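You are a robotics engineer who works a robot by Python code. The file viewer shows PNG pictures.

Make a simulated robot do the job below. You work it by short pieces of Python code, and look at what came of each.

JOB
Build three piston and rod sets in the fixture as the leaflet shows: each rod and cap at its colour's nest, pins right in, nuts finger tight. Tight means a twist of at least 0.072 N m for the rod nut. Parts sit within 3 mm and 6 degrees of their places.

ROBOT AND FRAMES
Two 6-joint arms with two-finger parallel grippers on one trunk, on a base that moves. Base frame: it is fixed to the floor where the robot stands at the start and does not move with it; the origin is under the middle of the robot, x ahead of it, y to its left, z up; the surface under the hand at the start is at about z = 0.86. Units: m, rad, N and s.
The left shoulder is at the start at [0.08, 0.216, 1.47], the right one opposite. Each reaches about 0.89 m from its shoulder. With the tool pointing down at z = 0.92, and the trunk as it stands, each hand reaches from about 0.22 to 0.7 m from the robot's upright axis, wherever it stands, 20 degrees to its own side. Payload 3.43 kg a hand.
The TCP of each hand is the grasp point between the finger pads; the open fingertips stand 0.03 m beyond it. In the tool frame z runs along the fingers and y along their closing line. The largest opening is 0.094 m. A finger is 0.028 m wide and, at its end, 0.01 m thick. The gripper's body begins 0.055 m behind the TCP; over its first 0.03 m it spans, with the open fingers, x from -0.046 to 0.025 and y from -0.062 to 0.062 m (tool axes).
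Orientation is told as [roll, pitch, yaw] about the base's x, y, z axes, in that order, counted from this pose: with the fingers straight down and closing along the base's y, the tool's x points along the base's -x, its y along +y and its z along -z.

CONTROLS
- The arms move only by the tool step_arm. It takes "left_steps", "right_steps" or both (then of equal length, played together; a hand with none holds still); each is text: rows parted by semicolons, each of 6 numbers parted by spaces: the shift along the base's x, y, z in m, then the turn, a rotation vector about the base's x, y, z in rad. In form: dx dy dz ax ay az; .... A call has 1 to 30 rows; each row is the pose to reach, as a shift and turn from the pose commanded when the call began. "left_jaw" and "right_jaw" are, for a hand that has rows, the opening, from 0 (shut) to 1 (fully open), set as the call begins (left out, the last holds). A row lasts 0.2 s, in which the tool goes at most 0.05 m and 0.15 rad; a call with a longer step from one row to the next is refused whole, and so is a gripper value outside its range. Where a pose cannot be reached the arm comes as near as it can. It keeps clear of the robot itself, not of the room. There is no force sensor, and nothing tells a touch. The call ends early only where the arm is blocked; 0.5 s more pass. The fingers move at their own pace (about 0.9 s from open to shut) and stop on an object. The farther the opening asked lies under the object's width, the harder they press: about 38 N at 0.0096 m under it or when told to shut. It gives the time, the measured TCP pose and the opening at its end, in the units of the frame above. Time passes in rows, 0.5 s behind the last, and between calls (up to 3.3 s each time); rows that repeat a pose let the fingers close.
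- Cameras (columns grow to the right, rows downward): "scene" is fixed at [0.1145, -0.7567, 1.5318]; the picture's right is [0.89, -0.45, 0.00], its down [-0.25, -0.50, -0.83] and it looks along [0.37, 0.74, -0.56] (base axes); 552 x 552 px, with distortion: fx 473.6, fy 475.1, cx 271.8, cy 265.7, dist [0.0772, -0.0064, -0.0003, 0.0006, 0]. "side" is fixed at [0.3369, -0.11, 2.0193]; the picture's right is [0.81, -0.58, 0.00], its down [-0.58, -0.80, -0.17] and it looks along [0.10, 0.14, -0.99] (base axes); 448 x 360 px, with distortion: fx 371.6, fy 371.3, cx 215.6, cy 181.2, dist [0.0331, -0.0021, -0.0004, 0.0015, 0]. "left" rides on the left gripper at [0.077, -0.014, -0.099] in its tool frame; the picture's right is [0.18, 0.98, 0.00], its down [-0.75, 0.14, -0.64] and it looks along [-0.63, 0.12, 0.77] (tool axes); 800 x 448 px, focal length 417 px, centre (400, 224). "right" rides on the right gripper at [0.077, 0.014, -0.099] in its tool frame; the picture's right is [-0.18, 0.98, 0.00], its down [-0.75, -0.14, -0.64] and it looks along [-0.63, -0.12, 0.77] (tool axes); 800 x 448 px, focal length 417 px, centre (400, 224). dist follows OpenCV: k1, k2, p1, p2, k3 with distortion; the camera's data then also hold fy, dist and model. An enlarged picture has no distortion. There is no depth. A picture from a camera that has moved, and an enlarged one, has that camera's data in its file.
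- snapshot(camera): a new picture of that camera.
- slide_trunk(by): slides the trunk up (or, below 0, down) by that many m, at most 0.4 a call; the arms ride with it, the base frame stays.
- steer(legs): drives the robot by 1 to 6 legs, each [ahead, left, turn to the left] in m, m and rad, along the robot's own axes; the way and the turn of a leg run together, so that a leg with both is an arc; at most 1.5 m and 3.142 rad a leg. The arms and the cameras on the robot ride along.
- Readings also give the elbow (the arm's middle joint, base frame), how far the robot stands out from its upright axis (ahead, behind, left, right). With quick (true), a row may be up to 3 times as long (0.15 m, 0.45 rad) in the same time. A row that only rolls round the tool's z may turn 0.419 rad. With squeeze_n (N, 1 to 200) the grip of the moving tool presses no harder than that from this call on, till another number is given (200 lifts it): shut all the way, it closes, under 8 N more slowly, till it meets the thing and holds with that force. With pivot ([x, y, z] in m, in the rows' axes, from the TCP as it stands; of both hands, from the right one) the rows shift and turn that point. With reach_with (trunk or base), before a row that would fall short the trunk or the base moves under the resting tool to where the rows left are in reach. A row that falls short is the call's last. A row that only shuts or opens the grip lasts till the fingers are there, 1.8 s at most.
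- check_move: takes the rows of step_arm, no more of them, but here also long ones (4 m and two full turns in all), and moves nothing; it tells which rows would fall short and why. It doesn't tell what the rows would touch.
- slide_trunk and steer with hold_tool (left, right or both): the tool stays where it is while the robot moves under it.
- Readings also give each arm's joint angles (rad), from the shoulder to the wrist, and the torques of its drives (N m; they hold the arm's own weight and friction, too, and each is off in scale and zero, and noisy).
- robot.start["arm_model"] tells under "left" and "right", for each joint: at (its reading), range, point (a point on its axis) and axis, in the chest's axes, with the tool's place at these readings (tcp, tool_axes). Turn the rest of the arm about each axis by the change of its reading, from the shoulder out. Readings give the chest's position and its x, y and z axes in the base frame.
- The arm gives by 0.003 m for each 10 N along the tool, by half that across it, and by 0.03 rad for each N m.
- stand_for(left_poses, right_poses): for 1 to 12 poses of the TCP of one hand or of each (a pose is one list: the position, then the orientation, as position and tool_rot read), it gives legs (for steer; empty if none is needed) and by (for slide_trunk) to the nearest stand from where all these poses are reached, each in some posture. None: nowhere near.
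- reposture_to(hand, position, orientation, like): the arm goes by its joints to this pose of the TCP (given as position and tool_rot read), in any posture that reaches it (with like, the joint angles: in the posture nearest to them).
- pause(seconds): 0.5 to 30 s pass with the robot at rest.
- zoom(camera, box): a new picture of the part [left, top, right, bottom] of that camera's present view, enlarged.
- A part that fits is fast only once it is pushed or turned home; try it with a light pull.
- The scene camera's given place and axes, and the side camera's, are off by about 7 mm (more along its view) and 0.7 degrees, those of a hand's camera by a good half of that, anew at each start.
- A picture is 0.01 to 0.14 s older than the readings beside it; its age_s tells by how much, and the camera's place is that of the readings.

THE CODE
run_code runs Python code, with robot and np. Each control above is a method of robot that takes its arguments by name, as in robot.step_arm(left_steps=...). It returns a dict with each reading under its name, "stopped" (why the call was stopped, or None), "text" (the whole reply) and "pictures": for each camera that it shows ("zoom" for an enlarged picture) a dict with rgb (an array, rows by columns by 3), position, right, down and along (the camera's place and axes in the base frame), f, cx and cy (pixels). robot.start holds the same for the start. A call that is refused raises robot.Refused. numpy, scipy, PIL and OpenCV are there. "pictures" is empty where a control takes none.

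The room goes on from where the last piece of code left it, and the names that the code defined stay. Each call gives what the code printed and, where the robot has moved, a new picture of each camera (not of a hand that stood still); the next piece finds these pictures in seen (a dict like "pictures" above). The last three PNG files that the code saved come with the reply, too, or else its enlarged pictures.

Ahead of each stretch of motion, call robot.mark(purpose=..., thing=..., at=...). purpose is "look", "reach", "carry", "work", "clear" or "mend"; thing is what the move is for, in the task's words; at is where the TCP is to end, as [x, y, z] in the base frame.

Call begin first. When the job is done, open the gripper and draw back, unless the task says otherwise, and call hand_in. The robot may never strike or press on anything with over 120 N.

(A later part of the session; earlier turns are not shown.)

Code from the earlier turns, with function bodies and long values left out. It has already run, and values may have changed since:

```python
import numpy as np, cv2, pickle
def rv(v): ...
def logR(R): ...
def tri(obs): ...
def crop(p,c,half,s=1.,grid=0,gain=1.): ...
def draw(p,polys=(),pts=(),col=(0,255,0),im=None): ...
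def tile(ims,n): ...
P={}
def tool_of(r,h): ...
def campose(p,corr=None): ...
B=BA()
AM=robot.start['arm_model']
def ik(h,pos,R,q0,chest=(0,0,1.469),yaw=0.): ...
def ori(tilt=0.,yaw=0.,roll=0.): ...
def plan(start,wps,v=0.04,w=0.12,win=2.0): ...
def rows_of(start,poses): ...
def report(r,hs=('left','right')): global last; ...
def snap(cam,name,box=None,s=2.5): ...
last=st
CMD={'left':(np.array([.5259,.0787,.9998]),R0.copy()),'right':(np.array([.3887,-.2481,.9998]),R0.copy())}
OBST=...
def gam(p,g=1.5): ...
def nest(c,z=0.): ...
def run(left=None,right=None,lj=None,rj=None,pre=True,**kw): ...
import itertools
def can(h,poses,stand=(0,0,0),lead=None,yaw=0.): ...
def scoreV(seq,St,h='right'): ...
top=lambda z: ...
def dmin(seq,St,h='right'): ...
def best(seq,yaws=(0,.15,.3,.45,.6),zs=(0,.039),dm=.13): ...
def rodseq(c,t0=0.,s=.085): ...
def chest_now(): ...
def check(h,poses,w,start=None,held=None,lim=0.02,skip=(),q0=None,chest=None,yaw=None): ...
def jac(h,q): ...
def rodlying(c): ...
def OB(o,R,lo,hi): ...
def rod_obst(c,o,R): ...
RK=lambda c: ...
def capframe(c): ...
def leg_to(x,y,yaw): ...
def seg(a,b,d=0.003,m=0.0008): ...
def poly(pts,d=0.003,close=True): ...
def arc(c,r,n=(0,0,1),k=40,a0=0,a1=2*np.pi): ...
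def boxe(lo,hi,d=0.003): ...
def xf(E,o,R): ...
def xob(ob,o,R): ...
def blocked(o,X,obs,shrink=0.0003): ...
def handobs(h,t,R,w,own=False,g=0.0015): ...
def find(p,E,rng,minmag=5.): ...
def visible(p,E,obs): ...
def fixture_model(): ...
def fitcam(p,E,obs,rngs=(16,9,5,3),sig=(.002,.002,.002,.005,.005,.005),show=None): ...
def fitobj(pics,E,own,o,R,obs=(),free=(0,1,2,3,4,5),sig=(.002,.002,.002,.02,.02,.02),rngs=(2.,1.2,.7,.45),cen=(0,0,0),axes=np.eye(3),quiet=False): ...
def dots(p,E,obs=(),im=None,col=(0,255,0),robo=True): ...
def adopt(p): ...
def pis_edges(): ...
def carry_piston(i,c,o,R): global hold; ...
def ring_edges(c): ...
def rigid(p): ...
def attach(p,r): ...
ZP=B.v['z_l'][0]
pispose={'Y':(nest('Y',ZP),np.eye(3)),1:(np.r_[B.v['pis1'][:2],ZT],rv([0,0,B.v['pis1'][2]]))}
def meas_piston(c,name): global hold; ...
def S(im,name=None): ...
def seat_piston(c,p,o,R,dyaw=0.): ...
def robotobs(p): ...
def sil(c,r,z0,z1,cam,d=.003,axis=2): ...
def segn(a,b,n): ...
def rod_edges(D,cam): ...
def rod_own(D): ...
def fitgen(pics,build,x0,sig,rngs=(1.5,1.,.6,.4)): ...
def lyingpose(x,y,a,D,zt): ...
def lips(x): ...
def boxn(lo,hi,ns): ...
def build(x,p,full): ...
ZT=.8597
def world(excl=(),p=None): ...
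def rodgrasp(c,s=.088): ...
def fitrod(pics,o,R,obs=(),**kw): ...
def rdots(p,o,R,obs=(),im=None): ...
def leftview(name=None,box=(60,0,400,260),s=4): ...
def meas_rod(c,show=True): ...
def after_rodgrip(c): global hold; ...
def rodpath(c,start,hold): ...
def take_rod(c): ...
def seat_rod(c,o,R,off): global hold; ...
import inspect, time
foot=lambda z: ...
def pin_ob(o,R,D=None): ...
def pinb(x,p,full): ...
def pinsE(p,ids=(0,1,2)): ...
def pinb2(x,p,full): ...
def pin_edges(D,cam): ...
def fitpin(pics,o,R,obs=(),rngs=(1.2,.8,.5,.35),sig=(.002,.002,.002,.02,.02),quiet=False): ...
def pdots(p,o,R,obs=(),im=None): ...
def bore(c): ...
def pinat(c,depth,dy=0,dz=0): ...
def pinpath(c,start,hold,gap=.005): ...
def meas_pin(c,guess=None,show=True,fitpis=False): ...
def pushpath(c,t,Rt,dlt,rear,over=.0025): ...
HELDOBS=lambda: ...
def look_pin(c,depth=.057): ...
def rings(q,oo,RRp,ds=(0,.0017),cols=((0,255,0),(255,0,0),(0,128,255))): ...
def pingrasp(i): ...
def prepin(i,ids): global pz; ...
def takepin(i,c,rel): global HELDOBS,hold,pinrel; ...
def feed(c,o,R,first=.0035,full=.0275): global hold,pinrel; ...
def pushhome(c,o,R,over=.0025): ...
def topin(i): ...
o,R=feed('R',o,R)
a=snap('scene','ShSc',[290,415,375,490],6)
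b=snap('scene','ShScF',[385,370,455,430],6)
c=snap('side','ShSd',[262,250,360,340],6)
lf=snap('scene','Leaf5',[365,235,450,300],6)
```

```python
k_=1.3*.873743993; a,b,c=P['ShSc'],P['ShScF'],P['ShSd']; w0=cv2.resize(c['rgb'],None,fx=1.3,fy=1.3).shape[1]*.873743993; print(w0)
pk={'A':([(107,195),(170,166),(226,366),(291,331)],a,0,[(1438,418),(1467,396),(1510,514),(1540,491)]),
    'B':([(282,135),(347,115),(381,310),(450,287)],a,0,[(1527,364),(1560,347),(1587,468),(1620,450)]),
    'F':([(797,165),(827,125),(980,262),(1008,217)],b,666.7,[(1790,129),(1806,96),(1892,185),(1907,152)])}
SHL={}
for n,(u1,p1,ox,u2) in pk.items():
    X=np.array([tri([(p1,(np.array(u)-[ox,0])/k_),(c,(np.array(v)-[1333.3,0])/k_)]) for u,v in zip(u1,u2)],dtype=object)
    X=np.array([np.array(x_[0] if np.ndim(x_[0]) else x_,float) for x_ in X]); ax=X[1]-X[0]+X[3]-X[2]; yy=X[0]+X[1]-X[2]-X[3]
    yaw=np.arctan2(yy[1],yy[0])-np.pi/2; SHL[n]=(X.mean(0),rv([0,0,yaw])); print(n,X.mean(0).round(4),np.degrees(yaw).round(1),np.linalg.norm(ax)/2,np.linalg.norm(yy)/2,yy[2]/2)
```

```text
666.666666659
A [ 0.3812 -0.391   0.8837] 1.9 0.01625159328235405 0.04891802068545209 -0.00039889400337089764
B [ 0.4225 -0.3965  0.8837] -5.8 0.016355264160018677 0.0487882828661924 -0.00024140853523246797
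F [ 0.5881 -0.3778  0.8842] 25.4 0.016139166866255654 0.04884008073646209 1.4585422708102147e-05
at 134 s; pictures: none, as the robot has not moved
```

```python
SD=dict(ro=.0251,ri=.0231,w=.0166)
def shell_edges(D,cam):
    ro,ri,h=D['ro'],D['ri'],D['w']/2; sx=np.sign(cam[0]); E=[]
    def ar(x,r,n,a0=.04,a1=np.pi-.04):
        t=np.linspace(a0,a1,n); return np.c_[np.full(n,x),r*np.cos(t),-r*np.sin(t),np.zeros(n),-np.sin(t),-np.cos(t)]
    for s in(1,-1):
        E+=[segn([-h+.001,s*ro,0],[h-.001,s*ro,0],8),segn([-h+.001,s*ri,0],[h-.001,s*ri,0],8)]
    E+=[ar(sx*h,ro,36),ar(-sx*h,ri,36),ar(-sx*h,ro,36)]
    return np.vstack(E)
def shell_obs(o,R,D=None):
    D=D or SD; rm=(D['ro']+D['ri'])/2; out=[]
    for t in (np.arange(12)+.5)*np.pi/12: out.append(xob(('box',np.array([0,rm*np.cos(t),-rm*np.sin(t)]),np.array([D['w']/2-.0002,rm*np.pi/24,.0007]),rv([np.pi/2-t,0,0])),o,R))
    return out
def shb(x,p,full):
    D=dict(ro=x[0],ri=x[0]-x[1],w=x[2]); E=[];O=[]
    for i,n in enumerate('ABF'):
        o0,R0=SHL[n]; o=np.array([o0[0]+x[3+5*i],o0[1]+x[4+5*i],ZT+x[0]+x[5+5*i]]); R=rv([0,0,x[6+5*i]])@R0@rv([x[7+5*i],0,0])
        E.append(xf(shell_edges(D,R0.T@(campose(p)[0]-o0)),o,R)); O+=shell_obs(o,R,D) if full else []
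    return np.vstack(E),O
x0=np.r_[.0251,.002,.0166,[0,0,-.001,0,0]*2,0,0,-.0005,0,0]; sg=[.0003,.0003,.0005]+[.002,.002,.001,.03,.03]*3
xs,sd=fitgen([a,b,c],shb,x0,sg,(1.,.8,.6,.5)); print((1000*xs).round(2)); print((1000*sd).round(2))
S(tile([dots(q,*shb(xs,q,True)) for q in [crop(gam(a,1.2),(250,220),(180,150),2.),crop(gam(b,1.2),(210,180),(150,150),2.),crop(gam(c,1.2),(280,270),(260,210),1.4)]],3)[:,:2000])
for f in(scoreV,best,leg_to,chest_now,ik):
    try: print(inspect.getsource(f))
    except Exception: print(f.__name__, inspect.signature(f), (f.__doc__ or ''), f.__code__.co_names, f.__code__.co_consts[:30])
```

```text
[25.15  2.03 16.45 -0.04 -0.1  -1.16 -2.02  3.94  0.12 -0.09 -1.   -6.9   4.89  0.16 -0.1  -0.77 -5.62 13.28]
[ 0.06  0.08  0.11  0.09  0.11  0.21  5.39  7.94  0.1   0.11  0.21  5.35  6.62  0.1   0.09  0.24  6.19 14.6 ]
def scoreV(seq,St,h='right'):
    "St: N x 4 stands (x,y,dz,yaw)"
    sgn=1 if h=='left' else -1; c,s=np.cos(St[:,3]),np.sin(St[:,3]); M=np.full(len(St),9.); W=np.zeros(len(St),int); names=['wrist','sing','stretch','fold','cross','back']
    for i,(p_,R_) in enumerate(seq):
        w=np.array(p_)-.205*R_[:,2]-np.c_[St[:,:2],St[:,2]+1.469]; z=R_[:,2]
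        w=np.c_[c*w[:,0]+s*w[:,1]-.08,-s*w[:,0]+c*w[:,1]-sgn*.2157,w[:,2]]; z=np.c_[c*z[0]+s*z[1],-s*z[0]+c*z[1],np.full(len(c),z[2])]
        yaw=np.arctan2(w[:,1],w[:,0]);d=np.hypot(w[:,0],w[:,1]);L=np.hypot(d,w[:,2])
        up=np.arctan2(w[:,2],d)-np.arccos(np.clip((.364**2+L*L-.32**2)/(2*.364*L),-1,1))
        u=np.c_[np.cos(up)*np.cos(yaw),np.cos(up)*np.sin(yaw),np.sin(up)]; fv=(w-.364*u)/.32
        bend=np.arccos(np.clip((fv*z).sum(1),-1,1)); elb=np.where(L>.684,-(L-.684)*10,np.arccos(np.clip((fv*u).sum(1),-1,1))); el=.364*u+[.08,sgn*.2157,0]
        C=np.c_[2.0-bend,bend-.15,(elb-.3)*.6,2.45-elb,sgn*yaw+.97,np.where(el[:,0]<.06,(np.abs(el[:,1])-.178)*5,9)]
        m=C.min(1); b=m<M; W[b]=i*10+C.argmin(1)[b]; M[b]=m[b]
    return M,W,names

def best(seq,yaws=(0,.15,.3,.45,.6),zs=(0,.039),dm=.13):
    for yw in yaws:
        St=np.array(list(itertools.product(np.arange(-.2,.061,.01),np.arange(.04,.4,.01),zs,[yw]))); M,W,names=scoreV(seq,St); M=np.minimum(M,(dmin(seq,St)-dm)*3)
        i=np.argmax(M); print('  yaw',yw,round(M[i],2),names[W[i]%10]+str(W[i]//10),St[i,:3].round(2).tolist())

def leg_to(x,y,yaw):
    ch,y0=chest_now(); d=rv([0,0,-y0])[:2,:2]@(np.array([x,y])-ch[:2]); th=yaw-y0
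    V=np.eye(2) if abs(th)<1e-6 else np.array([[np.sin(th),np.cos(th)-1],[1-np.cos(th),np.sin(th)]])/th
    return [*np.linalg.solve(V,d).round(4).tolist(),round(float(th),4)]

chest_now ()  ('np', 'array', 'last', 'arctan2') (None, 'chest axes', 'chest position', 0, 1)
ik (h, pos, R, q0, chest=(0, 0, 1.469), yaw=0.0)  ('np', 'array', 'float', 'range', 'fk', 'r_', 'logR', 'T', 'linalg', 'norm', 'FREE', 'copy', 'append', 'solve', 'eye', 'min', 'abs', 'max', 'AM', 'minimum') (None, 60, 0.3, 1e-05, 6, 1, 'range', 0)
at 134 s; pictures: v067.png
```

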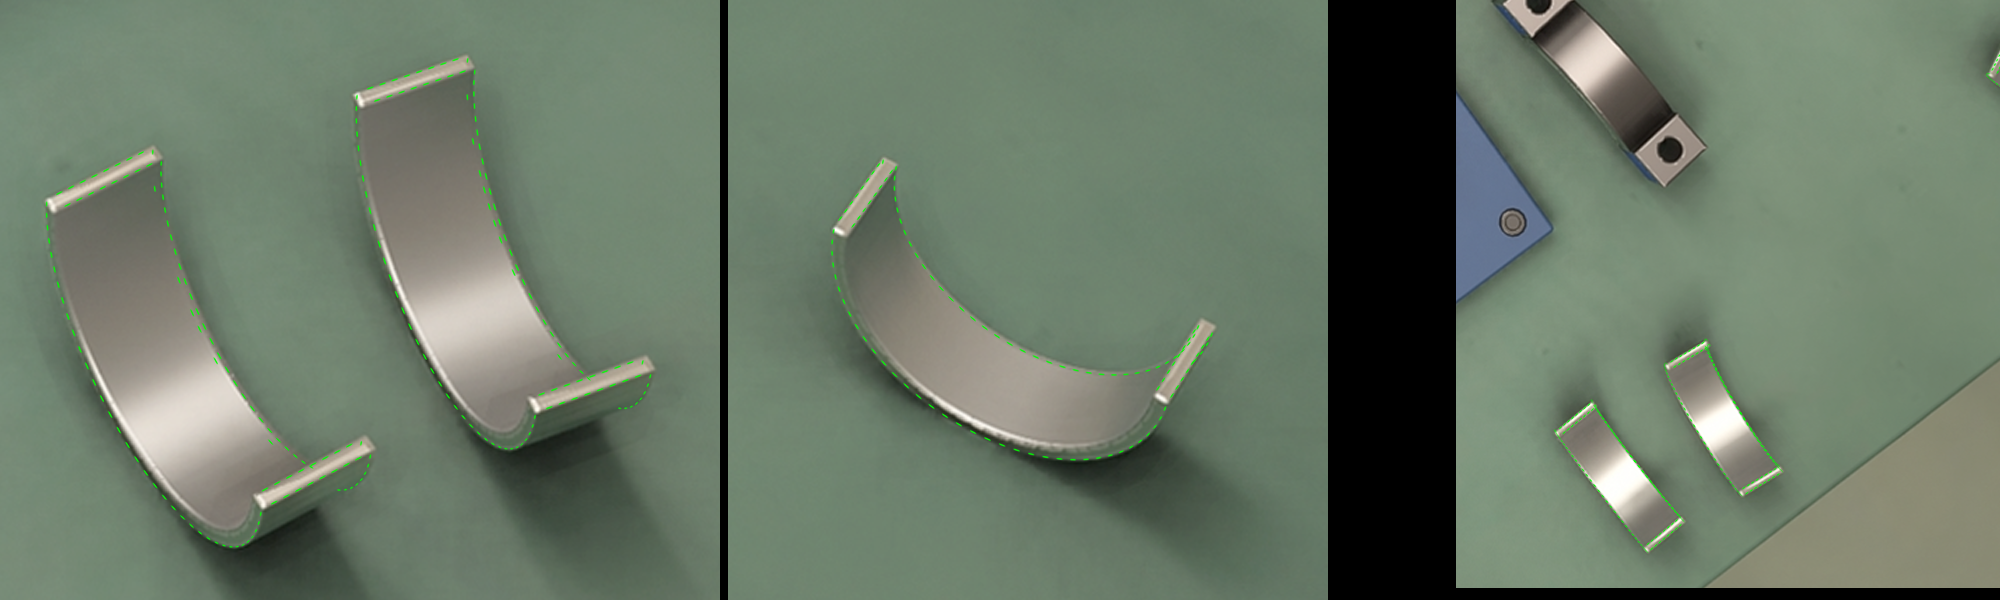

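```python
for i,n in enumerate('ABF'):
    o0,R0=SHL[n]; SHL[n]=(np.array([o0[0]+xs[3+5*i],o0[1]+xs[4+5*i],ZT+.02515]),rv([0,0,xs[6+5*i]])@R0); print(n,SHL[n][0].round(4),np.degrees(logR(SHL[n][1])).round(1))
V=ori(0)
sh=[([*SHL[n][0][:2],z],V) for n in 'ABF' for z in(.892,.94)]+[(nest(c,z)+[dx,0,0],V) for c in 'YBR' for z,dx in((1.058,0),(1.08,-.05))]
cp=[([*capframe(c)[0][:2],z],V) for c in 'YBR' for z in(.905,.96)]+[(nest(c,z)+[dx,0,0],V) for c in 'YBR' for z,dx in((1.10,0),(1.145,-.02))]
nt=[([*B.v['n%d'%i][:2],z],V) for i in range(1,7) for z in(.902,.94)]+[(nest(c,z)+[0,dy,0],V) for c in 'YBR' for z in(1.115,1.137) for dy in(.034,-.034)]
print(chest_now(), {k:v for k,v in last.items() if 'out' in k or 'stand' in k})
for nm,sq in(('shells',sh),('shells+caps',sh+cp),('caps+nuts',cp+nt),('nuts',nt),('all',sh+cp+nt)):
    print(nm); best(sq,yaws=(0,.15,.3,.45),zs=(-.12,-.08,-.04,0,.039))
```

```text
A [ 0.3812 -0.3911  0.8848] [0.  0.  1.8]
B [ 0.4226 -0.3966  0.8848] [ 0.   0.  -6.2]
F [ 0.5882 -0.3779  0.8848] [ 0.   0.  25.1]
(array([-0.1569,  0.0713,  1.2506]), np.float64(0.2509207241125132)) {"right joints allow a turn about the tool's z of": [1.92, -4.014], 'stands out': [0.742, 0.385, 0.494, 0.364]}
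shells
  yaw 0 -1.14 wrist0 [0.04, 0.06, -0.12]
  yaw 0.15 -1.14 wrist0 [0.01, 0.05, -0.12]
  yaw 0.3 -1.14 wrist0 [-0.02, 0.04, -0.12]
  yaw 0.45 -1.14 wrist0 [-0.03, 0.04, -0.12]
shells+caps
  yaw 0 -1.14 wrist0 [0.04, 0.06, -0.12]
  yaw 0.15 -1.14 wrist0 [0.01, 0.05, -0.12]
  yaw 0.3 -1.14 wrist0 [-0.02, 0.04, -0.12]
  yaw 0.45 -1.14 wrist0 [-0.03, 0.04, -0.12]
caps+nuts
  yaw 0 -1.14 wrist0 [-0.1, 0.18, -0.12]
  yaw 0.15 -1.14 wrist0 [-0.13, 0.16, -0.12]
  yaw 0.3 -1.01 wrist2 [0.06, 0.04, -0.12]
  yaw 0.45 -0.97 wrist2 [0.06, 0.04, -0.12]
nuts
  yaw 0 -0.99 wrist8 [0.06, 0.07, -0.12]
  yaw 0.15 -0.92 wrist8 [0.06, 0.06, -0.12]
  yaw 0.3 -0.86 wrist8 [0.06, 0.04, -0.12]
  yaw 0.45 -0.85 wrist8 [0.06, 0.04, -0.12]
all
  yaw 0 -1.14 wrist0 [0.04, 0.06, -0.12]
  yaw 0.15 -1.14 wrist0 [0.01, 0.05, -0.12]
  yaw 0.3 -1.14 wrist0 [-0.02, 0.04, -0.12]
  yaw 0.45 -1.14 wrist0 [-0.03, 0.04, -0.12]
at 134 s; pictures: none, as the robot has not moved
```

```python
import types, dis
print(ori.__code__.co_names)
def gl(code):
    s={i.argval for i in dis.get_instructions(code) if i.opname=='LOAD_GLOBAL'}
    for k in code.co_consts:
        if isinstance(k,types.CodeType): s|=gl(k)
    return s
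G=globals(); used={}
for n_,f_ in list(G.items()):
    if isinstance(f_,types.FunctionType) and f_.__globals__ is G:
        for g_ in gl(f_.__code__):
            if g_ in G and not callable(G[g_]) and not isinstance(G[g_],types.ModuleType): used.setdefault(g_,[]).append(n_)
for k,v in used.items(): print(k,type(G[k]).__name__,v[:6])
```

```text
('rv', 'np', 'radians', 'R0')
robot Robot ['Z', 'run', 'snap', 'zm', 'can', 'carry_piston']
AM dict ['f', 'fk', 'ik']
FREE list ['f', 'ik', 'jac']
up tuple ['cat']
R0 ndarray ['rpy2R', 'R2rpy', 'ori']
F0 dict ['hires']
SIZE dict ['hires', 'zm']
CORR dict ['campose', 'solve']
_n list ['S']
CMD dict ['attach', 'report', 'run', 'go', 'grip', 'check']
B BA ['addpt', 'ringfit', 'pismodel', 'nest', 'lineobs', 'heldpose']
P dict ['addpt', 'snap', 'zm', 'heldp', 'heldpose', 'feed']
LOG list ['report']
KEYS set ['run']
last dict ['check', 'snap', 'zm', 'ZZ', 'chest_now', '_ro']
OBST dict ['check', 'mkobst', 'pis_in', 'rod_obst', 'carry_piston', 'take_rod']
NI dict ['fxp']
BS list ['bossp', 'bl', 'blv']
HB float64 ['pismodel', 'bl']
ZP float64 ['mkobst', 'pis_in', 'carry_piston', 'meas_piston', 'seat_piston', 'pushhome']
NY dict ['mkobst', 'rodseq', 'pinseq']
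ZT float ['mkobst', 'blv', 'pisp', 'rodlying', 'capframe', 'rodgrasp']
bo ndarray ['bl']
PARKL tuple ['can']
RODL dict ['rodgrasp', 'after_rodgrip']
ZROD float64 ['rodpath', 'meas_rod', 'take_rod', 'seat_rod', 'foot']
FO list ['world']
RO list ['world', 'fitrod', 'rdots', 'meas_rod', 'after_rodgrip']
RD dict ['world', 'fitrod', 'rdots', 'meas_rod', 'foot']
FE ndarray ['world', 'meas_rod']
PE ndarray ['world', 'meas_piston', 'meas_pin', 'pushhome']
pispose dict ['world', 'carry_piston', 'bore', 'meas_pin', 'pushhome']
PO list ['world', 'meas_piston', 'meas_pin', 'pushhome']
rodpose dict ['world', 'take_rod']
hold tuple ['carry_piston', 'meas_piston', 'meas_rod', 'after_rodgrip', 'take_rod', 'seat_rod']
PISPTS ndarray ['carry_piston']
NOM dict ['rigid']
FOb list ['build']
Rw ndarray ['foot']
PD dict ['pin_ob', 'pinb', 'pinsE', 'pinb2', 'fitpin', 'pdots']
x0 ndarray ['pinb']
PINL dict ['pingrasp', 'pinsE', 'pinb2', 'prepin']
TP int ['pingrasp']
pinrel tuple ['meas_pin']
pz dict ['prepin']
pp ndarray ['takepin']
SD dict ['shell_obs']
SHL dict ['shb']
at 134 s; pictures: none, as the robot has not moved
```

```python
R0=np.diag([-1.,1.,-1.]); print(np.abs(ori(38)-CMD['right'][1]).max())
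V=ori(0)
sh=[([*SHL[n][0][:2],z],V) for n in 'ABF' for z in(.892,.94)]+[(nest(c,z)+[dx,0,0],V) for c in 'YBR' for z,dx in((1.058,0),(1.08,-.05))]
cp=[([*capframe(c)[0][:2],z],V) for c in 'YBR' for z in(.905,.96)]+[(nest(c,z)+[dx,0,0],V) for c in 'YBR' for z,dx in((1.10,0),(1.145,-.02))]
nt=[([*B.v['n%d'%i][:2],z],V) for i in range(1,7) for z in(.902,.94)]+[(nest(c,z)+[0,dy,0],V) for c in 'YBR' for z in(1.115,1.137) for dy in(.034,-.034)]
for nm,sq in(('shells',sh),('shells+caps',sh+cp),('caps+nuts',cp+nt),('nuts',nt),('all',sh+cp+nt)):
    print(nm); best(sq,yaws=(0,.15,.3,.45),zs=(-.12,-.08,-.04,0,.039))
```

```text
1.1102230246251565e-16
shells
  yaw 0 0.02 stretch4 [0.06, 0.13, 0.04]
  yaw 0.15 0.03 wrist7 [0.03, 0.1, 0.04]
  yaw 0.3 0.03 wrist7 [0.0, 0.09, 0.04]
  yaw 0.45 0.03 wrist7 [-0.02, 0.06, 0.04]
shells+caps
  yaw 0 -0.11 wrist19 [0.05, 0.11, 0.04]
  yaw 0.15 -0.12 wrist19 [0.02, 0.1, 0.04]
  yaw 0.3 -0.12 wrist19 [-0.01, 0.08, 0.04]
  yaw 0.45 -0.11 wrist19 [-0.04, 0.06, 0.04]
caps+nuts
  yaw 0 -0.0 wrist7 [-0.07, 0.25, 0.04]
  yaw 0.15 -0.02 stretch2 [-0.1, 0.24, 0.04]
  yaw 0.3 -0.02 wrist7 [-0.12, 0.21, 0.04]
  yaw 0.45 -0.01 wrist7 [-0.15, 0.19, 0.04]
nuts
  yaw 0 0.08 wrist15 [-0.09, 0.3, 0.04]
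  yaw 0.15 0.08 wrist15 [-0.12, 0.28, 0.04]
  yaw 0.3 0.08 wrist15 [-0.15, 0.27, 0.04]
  yaw 0.45 0.07 stretch8 [-0.18, 0.25, 0.04]
all
  yaw 0 -0.12 wrist19 [0.05, 0.12, 0.04]
  yaw 0.15 -0.12 wrist19 [0.02, 0.11, 0.04]
  yaw 0.3 -0.12 wrist19 [-0.01, 0.09, 0.04]
  yaw 0.45 -0.12 wrist19 [-0.04, 0.07, 0.04]
at 134 s; pictures: none, as the robot has not moved
```

```python
ch,yw=chest_now(); cur=np.array([[ch[0],ch[1],ch[2]-1.469,yw]])
for i,q in enumerate(sh[:6]): M,W,nm=scoreV([q],cur); print(i,M.round(2),nm[W[0]%10])
sh2=sh[:6]+[(nest(c,z)+[dx,0,0],ori(tl)) for c in 'YBR' for z,dx,tl in((1.058,0,0),(1.074,-.005,0),(1.08,-.05,8))]
def cps(tl): return [([*capframe(c)[0][:2],z],ori(tl)) for c in 'YBR' for z in(.895,.95)]+[(nest(c,z)+[dx-.02*np.sin(np.radians(tl)),0,0],ori(tl)) for c in 'YBR' for z,dx in((1.087,0),(1.135,-.02))]
for nm,sq in(('shells',sh2),('shells+caps20',sh2+cps(20)),('caps0+nuts',cps(0)+nt),('caps20+nuts',cps(20)+nt),('caps30+nuts',cps(30)+nt)):
    print(nm); best(sq,yaws=(.15,.25,.35),zs=(0,.02,.039))
```

```text
0 [-0.05] wrist
1 [-0.17] wrist
2 [0.03] wrist
3 [-0.09] wrist
4 [-0.18] stretch
5 [0.01] stretch
shells
  yaw 0.15 0.08 wrist7 [0.04, 0.1, 0.04]
  yaw 0.25 0.08 wrist7 [0.02, 0.09, 0.04]
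  yaw 0.35 0.08 wrist7 [0.0, 0.08, 0.04]
shells+caps20
  yaw 0.15 0.05 wrist7 [0.02, 0.1, 0.02]
  yaw 0.25 0.05 wrist7 [0.0, 0.09, 0.02]
  yaw 0.35 0.03 back20 [-0.02, 0.09, 0.02]
caps0+nuts
  yaw 0.15 0.0 wrist7 [-0.09, 0.23, 0.04]
  yaw 0.25 0.01 stretch32 [-0.11, 0.21, 0.04]
  yaw 0.35 0.01 wrist7 [-0.13, 0.2, 0.04]
caps20+nuts
  yaw 0.15 0.06 wrist27 [-0.11, 0.26, 0.04]
  yaw 0.25 0.06 wrist27 [-0.13, 0.25, 0.04]
  yaw 0.35 0.06 wrist27 [-0.15, 0.24, 0.04]
caps30+nuts
  yaw 0.15 0.06 wrist27 [-0.11, 0.26, 0.04]
  yaw 0.25 0.06 wrist27 [-0.13, 0.25, 0.04]
  yaw 0.35 0.06 wrist27 [-0.15, 0.24, 0.04]
at 134 s; pictures: none, as the robot has not moved
```

```python
q=snap('side','Base',[0,170,260,360],4); ch,yw=chest_now()
im=gam(q,1.4)['rgb']
for z,col in((.1,(255,0,0)),(.3,(0,255,0))):
    im=draw(q,[np.array([[ch[0]+r*np.cos(t),ch[1]+r*np.sin(t),z] for t in np.linspace(-2,2,40)]) for r in(.2,.3)]+[np.array([[.302,y,z] for y in np.linspace(-.5,.6,20)])],col=col,im=im)
S(im); q=snap('scene','Base2',[0,280,330,552],3); im=gam(q,1.4)['rgb']
for z,col in((.1,(255,0,0)),(.3,(0,255,0))):
    im=draw(q,[np.array([[ch[0]+r*np.cos(t),ch[1]+r*np.sin(t),z] for t in np.linspace(-1.5,2,40)]) for r in(.2,.3)]+[np.array([[.302,y,z] for y in np.linspace(-.3,.9,20)])],col=col,im=im)
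S(im); print(robot.start['stands out'])
```

```text
[0.573, 0.332, 0.304, 0.31]
at 134 s; pictures: v068.png, v069.png
```

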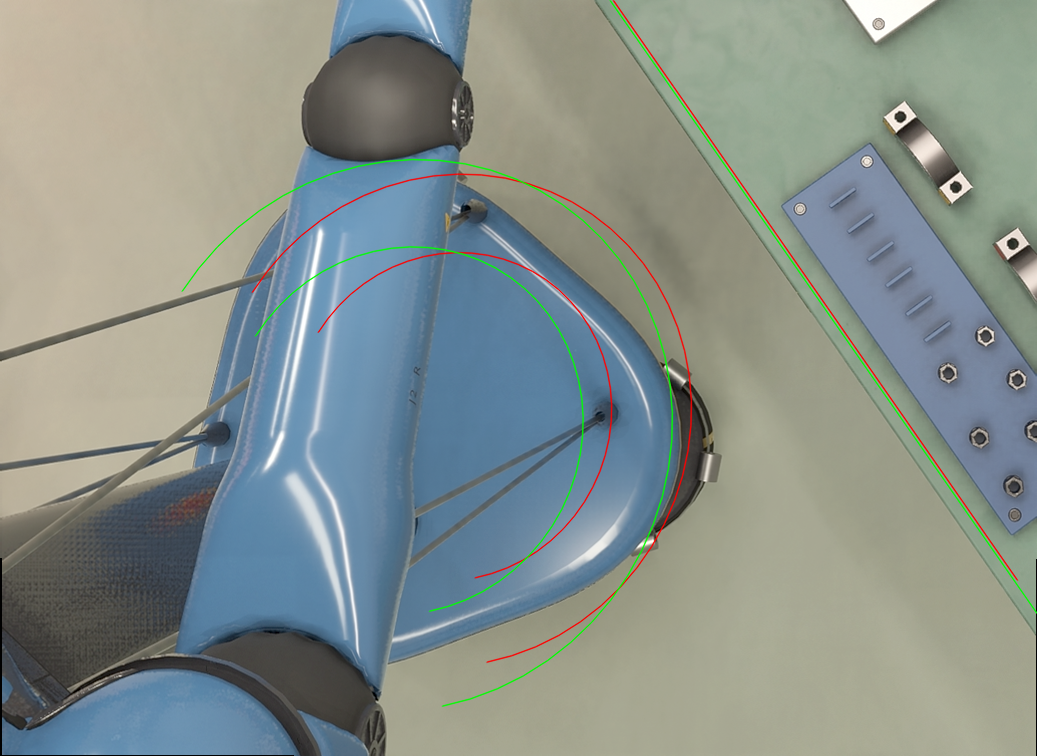

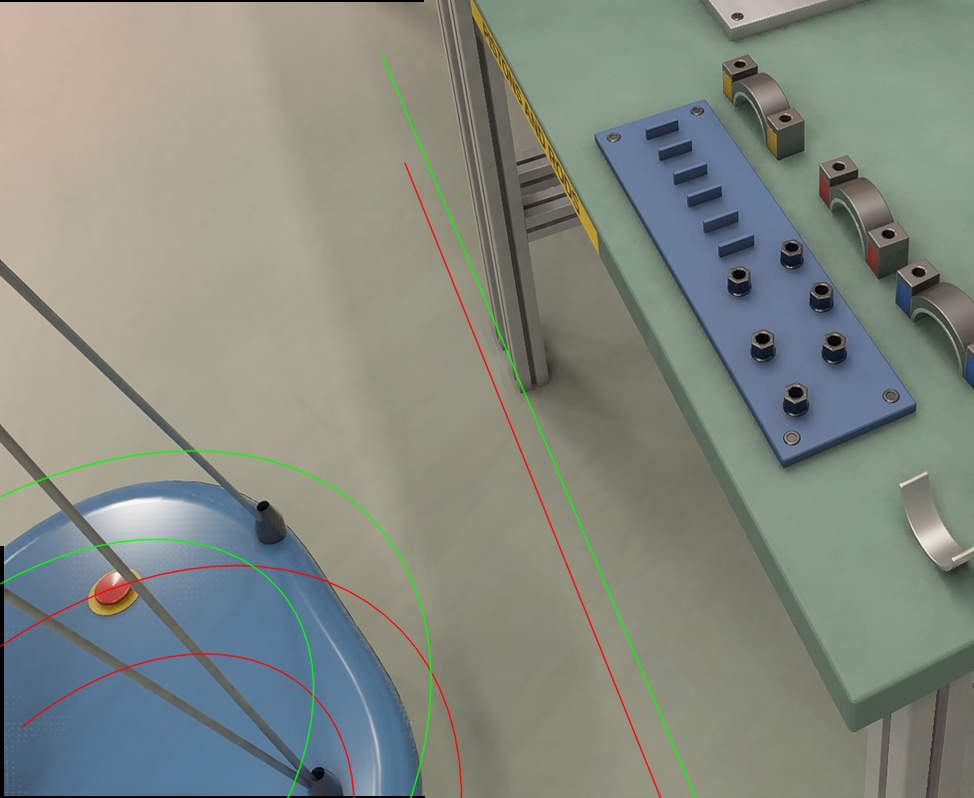

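```python
new=np.array([.015,.09,.039,.25]); c0=cur[0]
mid=c0.copy(); mid[2]=.039
St=np.vstack([np.linspace(c0,mid,6),np.linspace(mid,new,6)])
for wpt in [([.42,-.30,.96],ori(25,-50)),([.40,-.33,.96],ori(20,-60)),([.39,-.36,.955],ori(15,-70)),([.385,-.38,.95],ori(14,-80))]:
    M,W,nm=scoreV([wpt],St); print(wpt[0],M.round(2),nm[W[np.argmin(M)]%10])
M,W,nm=scoreV([CMD['left']],St,'left'); print('left',M.round(2),nm[W[np.argmin(M)]%10])
for i,n in enumerate('ABF'):
    for j,b_ in enumerate(shell_obs(*SHL[n])): OBST['sh%s%d'%(n,j)]=b_
t,Rt=CMD['right']; wpt=(np.array([.39,-.36,.955]),ori(15,-70))
pl_=plan(CMD['right'],[(t+[-.025,-.003,.005],Rt,.015),([.425,.33,.95],Rt),([.41,0.,.965],ori(34,-15)),wpt]); check('right',pl_,.038,skip=['pisR'])
print(robot.check_move(right_steps=rows_of(CMD['right'],pl_))['text'],len(pl_))
```

```text
[0.42, -0.3, 0.96] [ 0.07  0.21  0.36  0.51  0.66  0.6   0.6   0.67  0.72  0.78  0.07 -0.04] back
[0.4, -0.33, 0.96] [-0.03  0.12  0.26  0.41  0.56  0.59  0.59  0.65  0.7   0.7   0.71  0.02] wrist
[0.39, -0.36, 0.955] [-0.08  0.06  0.2   0.35  0.5   0.53  0.53  0.6   0.62  0.62  0.62  0.63] wrist
[0.385, -0.38, 0.95] [-0.08  0.05  0.19  0.34  0.49  0.49  0.49  0.56  0.61  0.6   0.61  0.61] wrist
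left [ 0.27  0.34  0.35  0.28  0.18 -0.01 -0.01  0.19  0.32  0.42  0.43  0.37] stretch
23 rows; ik err 0.0000 margin -0.18 maxdq 0.24 q [ 0.7   0.48  0.    1.92 -0.22 -2.19  0.62] | finger-plate 12.8@1, finger-rodSR 18.0@1
right hand would fall short: row 15, 16, 17, 18, 19, 20, 21, 22, 23 (row 15: joint 5 at its end (1 is at the shoulder); short by 0.02 m and 0.052 rad; the last pose is in reach with the trunk moved by 0.1 m; with reach_with the robot looks for a place from which the rows are in reach) 23
at 134 s; pictures: scene, side
```

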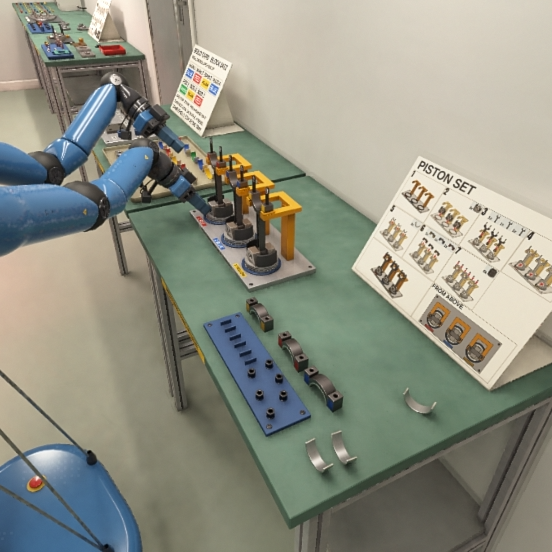

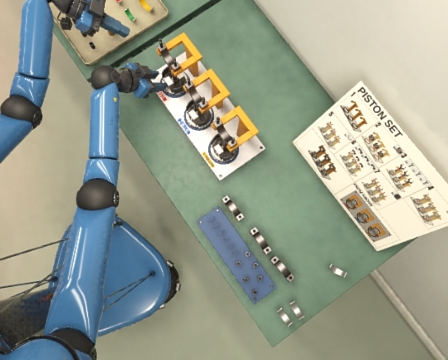

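```python
new=np.array([.012,.09,.027,.25]); mid=c0.copy(); mid[2]=new[2]
St=np.vstack([np.linspace(c0,mid,5),np.linspace(mid,new,5)])
for wpt in [([.42,-.33,.955],ori(24,-45)),([.41,-.35,.95],ori(24,-45)),([.40,-.36,.95],ori(24,-50)),([.40,-.37,.95],ori(22,-50))]:
    M,W,nm=scoreV([wpt],St); print(wpt[0],M.round(2),nm[W[np.argmin(M)]%10])
M,W,nm=scoreV([CMD['left']],St,'left'); print('left',M.round(2),nm[W[np.argmin(M)]%10])
for nm_,sq in(('shells',sh2),('caps20',cps(20)),('caps25',cps(25)),('caps15',cps(15))): M,W,nm=scoreV(sq,new[None]); print(nm_,M.round(2),nm[W[0]%10],W[0]//10)
wpt=(np.array([.40,-.36,.95]),ori(24,-50))
pl_=plan(CMD['right'],[(t+[-.025,-.003,.005],Rt,.015),([.425,.33,.945],Rt),([.41,0.,.95],ori(38,-5)),([.405,-.2,.952],ori(33,-28)),wpt],v=.045); check('right',pl_,.038,skip=['pisR'])
print(robot.check_move(right_steps=rows_of(CMD['right'],pl_))['text'],len(pl_))
```

```text
[0.42, -0.33, 0.955] [0.1  0.28 0.45 0.63 0.6  0.6  0.67 0.74 0.8  0.02] back
[0.41, -0.35, 0.95] [0.12 0.3  0.47 0.66 0.59 0.59 0.67 0.73 0.78 0.03] back
[0.4, -0.36, 0.95] [0.11 0.28 0.46 0.64 0.6  0.6  0.67 0.73 0.79 0.77] wrist
[0.4, -0.37, 0.95] [0.09 0.26 0.44 0.62 0.58 0.58 0.65 0.72 0.77 0.79] wrist
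left [0.27 0.35 0.32 0.22 0.05 0.05 0.26 0.39 0.42 0.35] stretch
shells [0.05] wrist 7
caps20 [0.01] back 5
caps25 [-0.04] back 5
caps15 [0.04] wrist 7
21 rows; ik err 0.0000 margin 0.00 maxdq 0.26 q [ 0.7   0.39  0.    2.01 -0.19 -2.    0.31] | finger-plate 12.8@1, finger-rodSR 18.0@1
every row is in reach 21
at 134 s; pictures: scene, side
```

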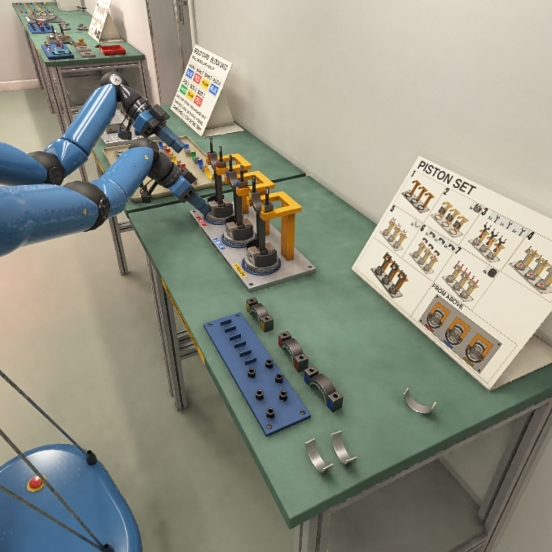

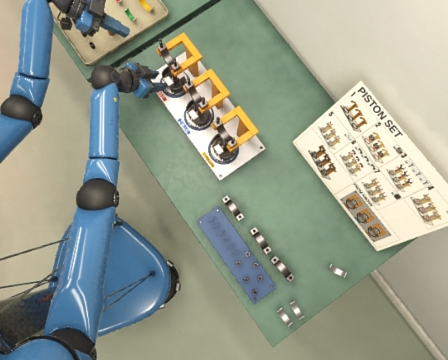

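```python
print([ (np.round(j['range'],2).tolist()) for j in AM['right']['joints']] if 'joints' in AM['right'] else AM['right'].keys())
def ikq(h,pose,stand,q0=None):
    q0=np.array(last[h+'_joint angles']) if q0 is None else q0
    r=ik(h,np.array(pose[0],float),pose[1],q0,chest=(stand[0],stand[1],1.469+stand[2]),yaw=stand[3]); return r
for pose,st in [((np.array([.3407,-.0503,.9018]),ori(38)),c0),(wpt,c0),((nest('Y',1.074)+[-.005,0,0],ori(0)),new),((nest('Y',1.058),ori(0)),new),(([*SHL['F'][0][:2],.892],ori(0)),new),((nest('R',1.058),ori(0)),new),((nest('Y',1.137)+[0,-.034,0],ori(0)),np.array([-.14,.27,.027,.25]))]:
    M,W,nm=scoreV([pose],np.array([st])); print(M.round(3),nm[W[0]%10],[np.round(v,3) for v in ikq('right',pose,st,np.array([0,.5,0,1.5,0,-1.5,0]))])
```

```text
dict_keys(['at', 'range', 'point', 'axis', 'slides', 'tcp', 'tool_axes'])
[0.248] fold [array([-0.023, -0.148,  0.   ,  2.419, -0.167, -1.626,  0.208]), np.float64(0.0), np.float64(0.147), array([[-0.026, -0.118,  1.353],
       [-0.026, -0.118,  1.251],
       [-0.041, -0.122,  1.143],
       [-0.042, -0.122,  0.887],
       [ 0.056, -0.095,  0.924],
       [ 0.214, -0.05 ,  1.063],
       [ 0.258, -0.05 ,  1.008]])]
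[0.109] wrist [array([ 0.697,  0.386,  0.   ,  2.011, -0.186, -2.005,  0.314]), np.float64(0.0), np.float64(0.002), array([[-0.026, -0.118,  1.353],
       [-0.026, -0.118,  1.251],
       [ 0.011, -0.135,  1.15 ],
       [ 0.128, -0.191,  0.929],
       [ 0.214, -0.233,  0.979],
       [ 0.346, -0.296,  1.137],
       [ 0.365, -0.318,  1.073]])]
[0.052] wrist [array([-0.27 ,  0.302,  0.   ,  1.761,  0.   , -2.064,  0.52 ]), np.float64(0.0), np.float64(-0.057), array([[ 0.143, -0.099,  1.598],
       [ 0.143, -0.099,  1.496],
       [ 0.171, -0.083,  1.392],
       [ 0.267, -0.028,  1.161],
       [ 0.36 ,  0.025,  1.177],
       [ 0.525,  0.12 ,  1.279],
       [ 0.525,  0.12 ,  1.209]])]
[0.103] wrist [array([-0.265,  0.299,  0.   ,  1.714,  0.   , -2.012,  0.515]), np.float64(0.0), np.float64(-0.005), array([[ 0.143, -0.099,  1.598],
       [ 0.143, -0.099,  1.496],
       [ 0.17 , -0.083,  1.392],
       [ 0.266, -0.029,  1.161],
       [ 0.36 ,  0.024,  1.171],
       [ 0.53 ,  0.12 ,  1.263],
       [ 0.53 ,  0.12 ,  1.193]])]
[0.141] stretch [array([ 0.809,  0.571,  0.   ,  0.75 , -0.   , -1.321, -0.559]), np.float64(0.0), np.float64(0.686), array([[ 0.143, -0.099,  1.598],
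       [ 0.143, -0.099,  1.496],
       [ 0.192, -0.13 ,  1.405],
       [ 0.335, -0.219,  1.211],
       [ 0.411, -0.267,  1.15 ],
       [ 0.588, -0.378,  1.097],
       [ 0.588, -0.378,  1.027]])]
[0.098] stretch [array([-0.651,  0.896,  0.   ,  0.678,  0.   , -1.575,  0.901]), np.float64(0.0), np.float64(0.433), array([[ 0.143, -0.099,  1.598],
       [ 0.143, -0.099,  1.496],
       [ 0.195, -0.033,  1.428],
       [ 0.333,  0.141,  1.299],
       [ 0.396,  0.221,  1.262],
       [ 0.53 ,  0.39 ,  1.263],
       [ 0.53 ,  0.39 ,  1.193]])]
[0.051] wrist [array([ 0.241,  0.625,  0.   ,  1.44 , -0.   , -2.065,  0.009]), np.float64(0.0), np.float64(-0.058), array([[-0.009,  0.081,  1.598],
       [-0.009,  0.081,  1.496],
       [ 0.054,  0.081,  1.408],
       [ 0.233,  0.083,  1.224],
       [ 0.34 ,  0.084,  1.24 ],
       [ 0.53 ,  0.086,  1.342],
       [ 0.53 ,  0.086,  1.272]])]
at 134 s; pictures: none, as the robot has not moved
```

```python
print(np.round(AM['right']['range'],3).tolist(), AM['right']['slides'])
for tl in(24,22,20,18,16,14):
    pose=(np.array([.40,-.36,.95]),ori(tl,-50)); r=robot.check_move(right_steps=rows_of(CMD['right'],pl_[:-1]+[pose]))['text']; print(tl,ikq('right',pose,c0)[0].round(3),r[:170])
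```

```text
[[-1.868, 1.868], [-1.152, 2.164], [0.0, 0.0], [0.035, 2.566], [-2.862, 2.862], [-2.007, 2.007], [-3.002, 3.002]] [False, False, False, False, False, False, False]
24 [ 0.697  0.386  0.     2.011 -0.186 -2.005  0.314] every row is in reach
22 [ 0.704  0.403  0.     1.992 -0.172 -2.036  0.315] right hand would fall short: row 21 (row 21: joint 5 at its end (1 is at the shoulder); short by 0.009 m and 0.052 rad; the last pose is in reach with the trunk moved by 
20 [ 0.71   0.421  0.     1.972 -0.157 -2.066  0.316] right hand would fall short: row 21 (row 21: joint 5 at its end (1 is at the shoulder); short by 0.01 m and 0.07 rad; the last pose is in reach with the trunk moved by 0.
18 [ 0.717  0.439  0.     1.951 -0.142 -2.095  0.318] right hand would fall short: row 21 (row 21: joint 5 at its end (1 is at the shoulder); short by 0.01 m and 0.105 rad; the last pose is in reach with the trunk moved by 0
16 [ 0.723  0.456  0.     1.929 -0.127 -2.123  0.32 ] right hand would fall short: row 21 (row 21: joint 5 at its end (1 is at the shoulder); short by 0.011 m and 0.157 rad; the last pose is in reach with the trunk moved by 
14 [ 0.729  0.472  0.     1.906 -0.111 -2.15   0.323] right hand would fall short: row 21 (row 21: joint 5 at its end (1 is at the shoulder); short by 0.011 m and 0.192 rad; the last pose is in reach with the trunk moved by
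at 134 s; pictures: scene, side
```

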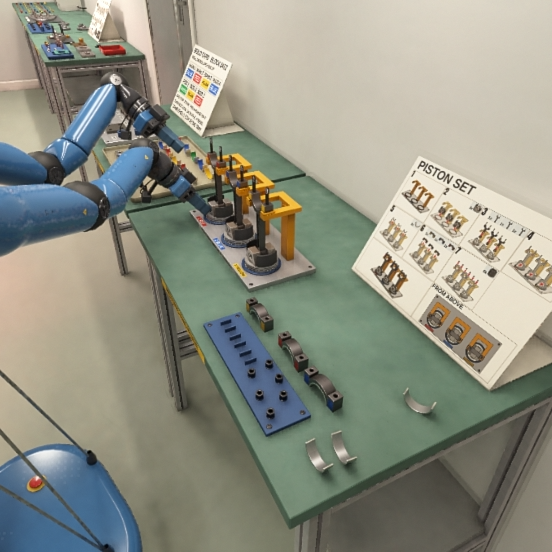

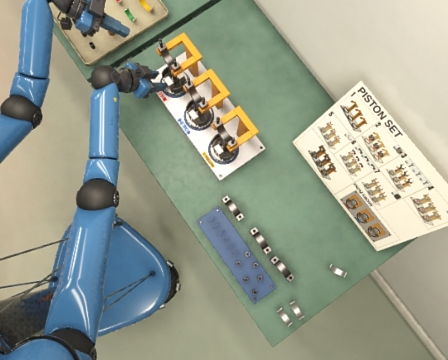

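```python
def scoreV(seq,St,h='right'):
    sgn=1 if h=='left' else -1; c,s=np.cos(St[:,3]),np.sin(St[:,3]); M=np.full(len(St),9.); W=np.zeros(len(St),int); names=['wrist','sing','stretch','fold','cross','back']
    for i,(p_,R_) in enumerate(seq):
        w=np.array(p_)-.205*R_[:,2]-np.c_[St[:,:2],St[:,2]+1.469]; z=R_[:,2]
        w=np.c_[c*w[:,0]+s*w[:,1]-.08,-s*w[:,0]+c*w[:,1]-sgn*.2157,w[:,2]]; z=np.c_[c*z[0]+s*z[1],-s*z[0]+c*z[1],np.full(len(c),z[2])]
        yaw=np.arctan2(w[:,1],w[:,0]);d=np.hypot(w[:,0],w[:,1]);L=np.hypot(d,w[:,2])
        up=np.arctan2(w[:,2],d)-np.arccos(np.clip((.364**2+L*L-.32**2)/(2*.364*L),-1,1))
        elb=np.where(L>.684,-(L-.684)*10,np.arccos(np.clip((L*L-.364**2-.32**2)/(2*.364*.32),-1,1))); fa=up+np.maximum(elb,0)+.116
        u=np.c_[np.cos(up)*np.cos(yaw),np.cos(up)*np.sin(yaw),np.sin(up)]; fv=np.c_[np.cos(fa)*np.cos(yaw),np.cos(fa)*np.sin(yaw),np.sin(fa)]
        bend=np.arccos(np.clip((fv*z).sum(1),-1,1)); el=.364*u+[.08,sgn*.2157,0]
        C=np.c_[1.985-bend,bend-.15,(elb-.2)*.4,2.33-elb,sgn*yaw+.97,np.where(el[:,0]<.06,(np.abs(el[:,1])-.178)*5,9)]
        m=C.min(1); b=m<M; W[b]=i*10+C.argmin(1)[b]; M[b]=m[b]
    return M,W,names
def best(seq,yaws=(.25,),zs=(0,.039),dm=.13,xr=(-.3,.061),yr=(-.1,.45)):
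    for yw in yaws:
        St=np.array(list(itertools.product(np.arange(*xr,.005),np.arange(*yr,.005),zs,[yw]))); M,W,names=scoreV(seq,St); M=np.minimum(M,(dmin(seq,St)-dm)*3)
        i=np.argmax(M); print('  yaw',yw,round(M[i],3),names[W[i]%10]+str(W[i]//10),St[i,:3].round(3).tolist())
    return St[i]
print(scoreV([wpt],c0[None])[0],scoreV([(nest('Y',1.058),ori(0))],new[None])[0])
def shp(n): return [([*SHL[n][0][:2],z],V) for z in(.892,.92)]
def shn(c): return [(nest(c,1.058),V),(nest(c,1.07),ori(2))]
for nm,sq in(('shells',sum([shp(n) for n in 'ABF']+[shn(c) for c in 'YBR'],[])),('AB-BR',shp('A')+shp('B')+shn('B')+shn('R')),('F-Y',shp('F')+shn('Y')),('F-B',shp('F')+shn('B')),('AB-all',shp('A')+shp('B')+shn('Y')+shn('B')+shn('R')),('nuts',nt),('caps20+nuts',cps(20)+nt),('caps30+nuts',cps(30)+nt)):
    print(nm); best(sq,yaws=(.25,),zs=(0,.02,.039))
```

```text
[-0.0196] [-0.0276]
shells
  yaw 0.25 0.009 wrist7 [0.0, 0.09, 0.039]
AB-BR
  yaw 0.25 0.128 stretch6 [-0.05, 0.16, 0.039]
F-Y
  yaw 0.25 0.238 wrist3 [-0.01, -0.1, 0.039]
F-B
  yaw 0.25 0.24 stretch2 [0.025, 0.0, 0.039]
AB-all
  yaw 0.25 0.065 wrist5 [-0.075, 0.17, 0.039]
nuts
  yaw 0.25 -0.004 stretch8 [-0.16, 0.285, 0.039]
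caps20+nuts
  yaw 0.25 -0.027 wrist27 [-0.15, 0.255, 0.039]
caps30+nuts
  yaw 0.25 -0.016 wrist27 [-0.155, 0.265, 0.039]
at 134 s; pictures: none, as the robot has not moved
```

```python
npk=lambda ids:[([*B.v['n%d'%i][:2],.9025],V) for i in ids]
npl=lambda cs:[(nest(c,z)+[0,dy,0],V) for c in cs for z in(1.131,1.115) for dy in(.034,-.034)]
for nm,sq in(('nuts',npk(range(1,7))+npl('YBR')),('n1-2 Y',npk((1,2))+npl('Y')),('n3-6 BR',npk((3,4,5,6))+npl('BR')),('n1-4 YB',npk((1,2,3,4))+npl('YB')),('n56 R',npk((5,6))+npl('R')),
   ('AB+caps20',shp('A')+shp('B')+shn('Y')+shn('B')+shn('R')+cps(20)),('AB+caps25',shp('A')+shp('B')+shn('Y')+shn('B')+shn('R')+cps(25)),('AB+caps15',shp('A')+shp('B')+shn('Y')+shn('B')+shn('R')+cps(15))):
    print(nm); best(sq,yaws=(.25,),zs=(.039,))
st2=np.array([-.075,.17,.039,.25])
for q in shp('A')+shp('B')+shn('Y')+shn('B')+shn('R')+cps(20): M,W,nm=scoreV([q],st2[None]); print(np.round(q[0],3),M.round(2),nm[W[0]%10],end=' | ')
print(); lo=st2.copy(); lo[2]=c0[2]
for q in shp('F')+[([.58,-.37,.94],V)]: M,W,nm=scoreV([q],lo[None]); print(np.round(q[0],3),M.round(2),nm[W[0]%10])
St=np.vstack([np.linspace(c0,lo,5),np.linspace(lo,st2,5)]); M,W,nm=scoreV([CMD['left']],St,'left'); print('left',M.round(2),[nm[w%10] for w in W])
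```

```text
nuts
  yaw 0.25 0.011 wrist7 [-0.16, 0.28, 0.039]
n1-2 Y
  yaw 0.25 0.162 wrist3 [-0.205, 0.185, 0.039]
n3-6 BR
  yaw 0.25 0.039 wrist5 [-0.155, 0.275, 0.039]
n1-4 YB
  yaw 0.25 0.097 wrist5 [-0.19, 0.23, 0.039]
n56 R
  yaw 0.25 0.124 stretch4 [-0.135, 0.27, 0.039]
AB+caps20
  yaw 0.25 0.065 wrist5 [-0.075, 0.17, 0.039]
AB+caps25
  yaw 0.25 0.065 wrist5 [-0.075, 0.17, 0.039]
AB+caps15
  yaw 0.25 0.035 wrist17 [-0.085, 0.175, 0.039]
[ 0.381 -0.391  0.892] [0.2] stretch | [ 0.381 -0.391  0.92 ] [0.25] stretch | [ 0.423 -0.397  0.892] [0.1] stretch | [ 0.423 -0.397  0.92 ] [0.17] stretch | [0.53  0.12  1.058] [0.08] wrist | [0.53 0.12 1.07] [0.07] wrist | [0.53  0.255 1.058] [0.18] wrist | [0.53  0.255 1.07 ] [0.16] wrist | [0.53  0.39  1.058] [0.07] stretch | [0.53 0.39 1.07] [0.12] stretch | [ 0.444 -0.048  0.895] [0.47] stretch | [ 0.444 -0.048  0.95 ] [0.55] stretch | [ 0.458 -0.279  0.895] [0.33] stretch | [ 0.458 -0.279  0.95 ] [0.41] stretch | [ 0.455 -0.176  0.895] [0.42] stretch | [ 0.455 -0.176  0.95 ] [0.49] stretch | [0.523 0.12  1.087] [0.26] wrist | [0.503 0.12  1.135] [0.1] wrist | [0.523 0.255 1.087] [0.3] wrist | [0.503 0.255 1.135] [0.15] wrist | [0.523 0.39  1.087] [0.29] stretch | [0.503 0.39  1.135] [0.27] wrist | 
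[ 0.588 -0.378  0.892] [0.13] stretch
[ 0.588 -0.378  0.92 ] [0.16] stretch
[ 0.58 -0.37  0.94] [0.08] wrist
left [0.18 0.13 0.09 0.06 0.03 0.03 0.13 0.24 0.36 0.39] ['wrist', 'wrist', 'wrist', 'wrist', 'wrist', 'wrist', 'wrist', 'wrist', 'wrist', 'stretch']
at 134 s; pictures: none, as the robot has not moved
```

```python
st2=np.array([-.078,.168,.039,.25]); lo=st2.copy(); lo[2]=c0[2]
print(ikq('left',CMD['left'],lo)[0].round(3), np.round(last['left_joint angles'],3))
t,Rt=CMD['right']; ret=(t+[-.04,-.012,.014],Rt); print(ikq('right',ret,lo)[0].round(3))
def shellgrasp(n,h=.0025):
    o,R=SHL[n]; return np.r_[o[:2],ZT+h+.03],ori(0,np.degrees(logR(R)[2])-90)
gF=shellgrasp('F')
wpF=[([.44,.12,.945],ori(40)),([.50,-.08,.945],ori(34,-14)),([.56,-.27,.94],ori(17,-42)),(gF[0]+[-.002,.004,.035],gF[1],.03),(gF[0]+[0,0,.004],gF[1],.012)]
pl_=plan(ret,wpF,v=.045); qr=ikq('right',ret,lo)[0]
check('right',pl_,.028,start=ret,q0=qr,chest=(lo[0],lo[1],1.469+lo[2]),yaw=lo[3])
print(np.round([scoreV([q],lo[None])[0][0] for q in pl_],2))
print(leg_to(*st2[[0,1,3]]))
```

```text
[ 0.313  0.608  0.     1.804  0.932 -1.947 -0.773] [ 0.377  0.89   0.     1.23   0.894 -1.803 -1.047]
[-0.776  0.51   0.     1.649 -0.564 -1.743  0.807]
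25 rows; ik err 0.0000 margin 0.06 maxdq 0.20 q [ 0.84  1.    0.    0.74 -0.   -1.74  0.55] | finger-shF8 5.9@25, finger-shF3 5.9@25, finger-shF4 6.3@25, finger-shF7 6.3@25, finger-shF2 6.3@25, finger-table 6.5@25, finger-shF9 6.6@25, finger-shF6 7.3@25, finger-shF5 7.3@25, finger-shF1 8.0@24, finger-shF0 8.6@22, finger-shF10 8.7@25, finger-shF11 10.7@25, finger-pisY 11.2@9
[0.21 0.21 0.19 0.19 0.19 0.19 0.21 0.18 0.18 0.18 0.17 0.15 0.11 0.08 0.05 0.04 0.04 0.04 0.04 0.07 0.11 0.17 0.15 0.14 0.13]
[0.1004, 0.0741, -0.0009]
at 134 s; pictures: none, as the robot has not moved
```

```python
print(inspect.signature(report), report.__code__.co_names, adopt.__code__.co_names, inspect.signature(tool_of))
robot.mark(purpose='clear',thing='pin',at=ret[0].tolist())
run(right=plan(CMD['right'],[(t+[-.012,0,.002],Rt,.012),(*ret,.02)]))
before={h:tool_of(last,h) for h in('left','right')}
robot.mark(purpose='reach',thing='shell',at=gF[0].tolist())
r=robot.steer(legs=[leg_to(*st2[[0,1,3]])],hold_tool='both'); print(r['stopped']); print(r['text'][:300])
last.clear(); last.update(r); print(chest_now())
for h in('left','right'): tt,RR=tool_of(last,h); print(h,(1000*(tt-CMD[h][0])).round(1),(1000*(tt-before[h][0])).round(1),(1000*logR(RR@CMD[h][1].T)).round(1),np.round(last[h+'_joint angles'],2))
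```

```text
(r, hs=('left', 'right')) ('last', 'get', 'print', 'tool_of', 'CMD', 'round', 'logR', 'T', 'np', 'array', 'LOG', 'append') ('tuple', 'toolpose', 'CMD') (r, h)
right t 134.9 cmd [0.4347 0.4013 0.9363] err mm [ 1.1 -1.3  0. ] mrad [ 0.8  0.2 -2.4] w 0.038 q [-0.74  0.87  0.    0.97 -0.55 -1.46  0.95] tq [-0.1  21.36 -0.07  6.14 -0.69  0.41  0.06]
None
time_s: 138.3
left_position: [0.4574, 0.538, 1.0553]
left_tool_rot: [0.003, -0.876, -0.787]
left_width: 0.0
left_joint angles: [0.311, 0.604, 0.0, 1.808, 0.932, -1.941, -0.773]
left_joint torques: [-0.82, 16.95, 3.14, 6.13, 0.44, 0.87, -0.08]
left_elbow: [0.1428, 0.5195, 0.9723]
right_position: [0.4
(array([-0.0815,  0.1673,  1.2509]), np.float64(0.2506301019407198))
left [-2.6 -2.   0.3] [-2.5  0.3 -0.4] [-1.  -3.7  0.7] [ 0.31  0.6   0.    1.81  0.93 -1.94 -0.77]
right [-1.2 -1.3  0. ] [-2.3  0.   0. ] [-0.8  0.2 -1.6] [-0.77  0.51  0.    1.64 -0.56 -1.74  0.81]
at 138 s; pictures: scene, right, side
```

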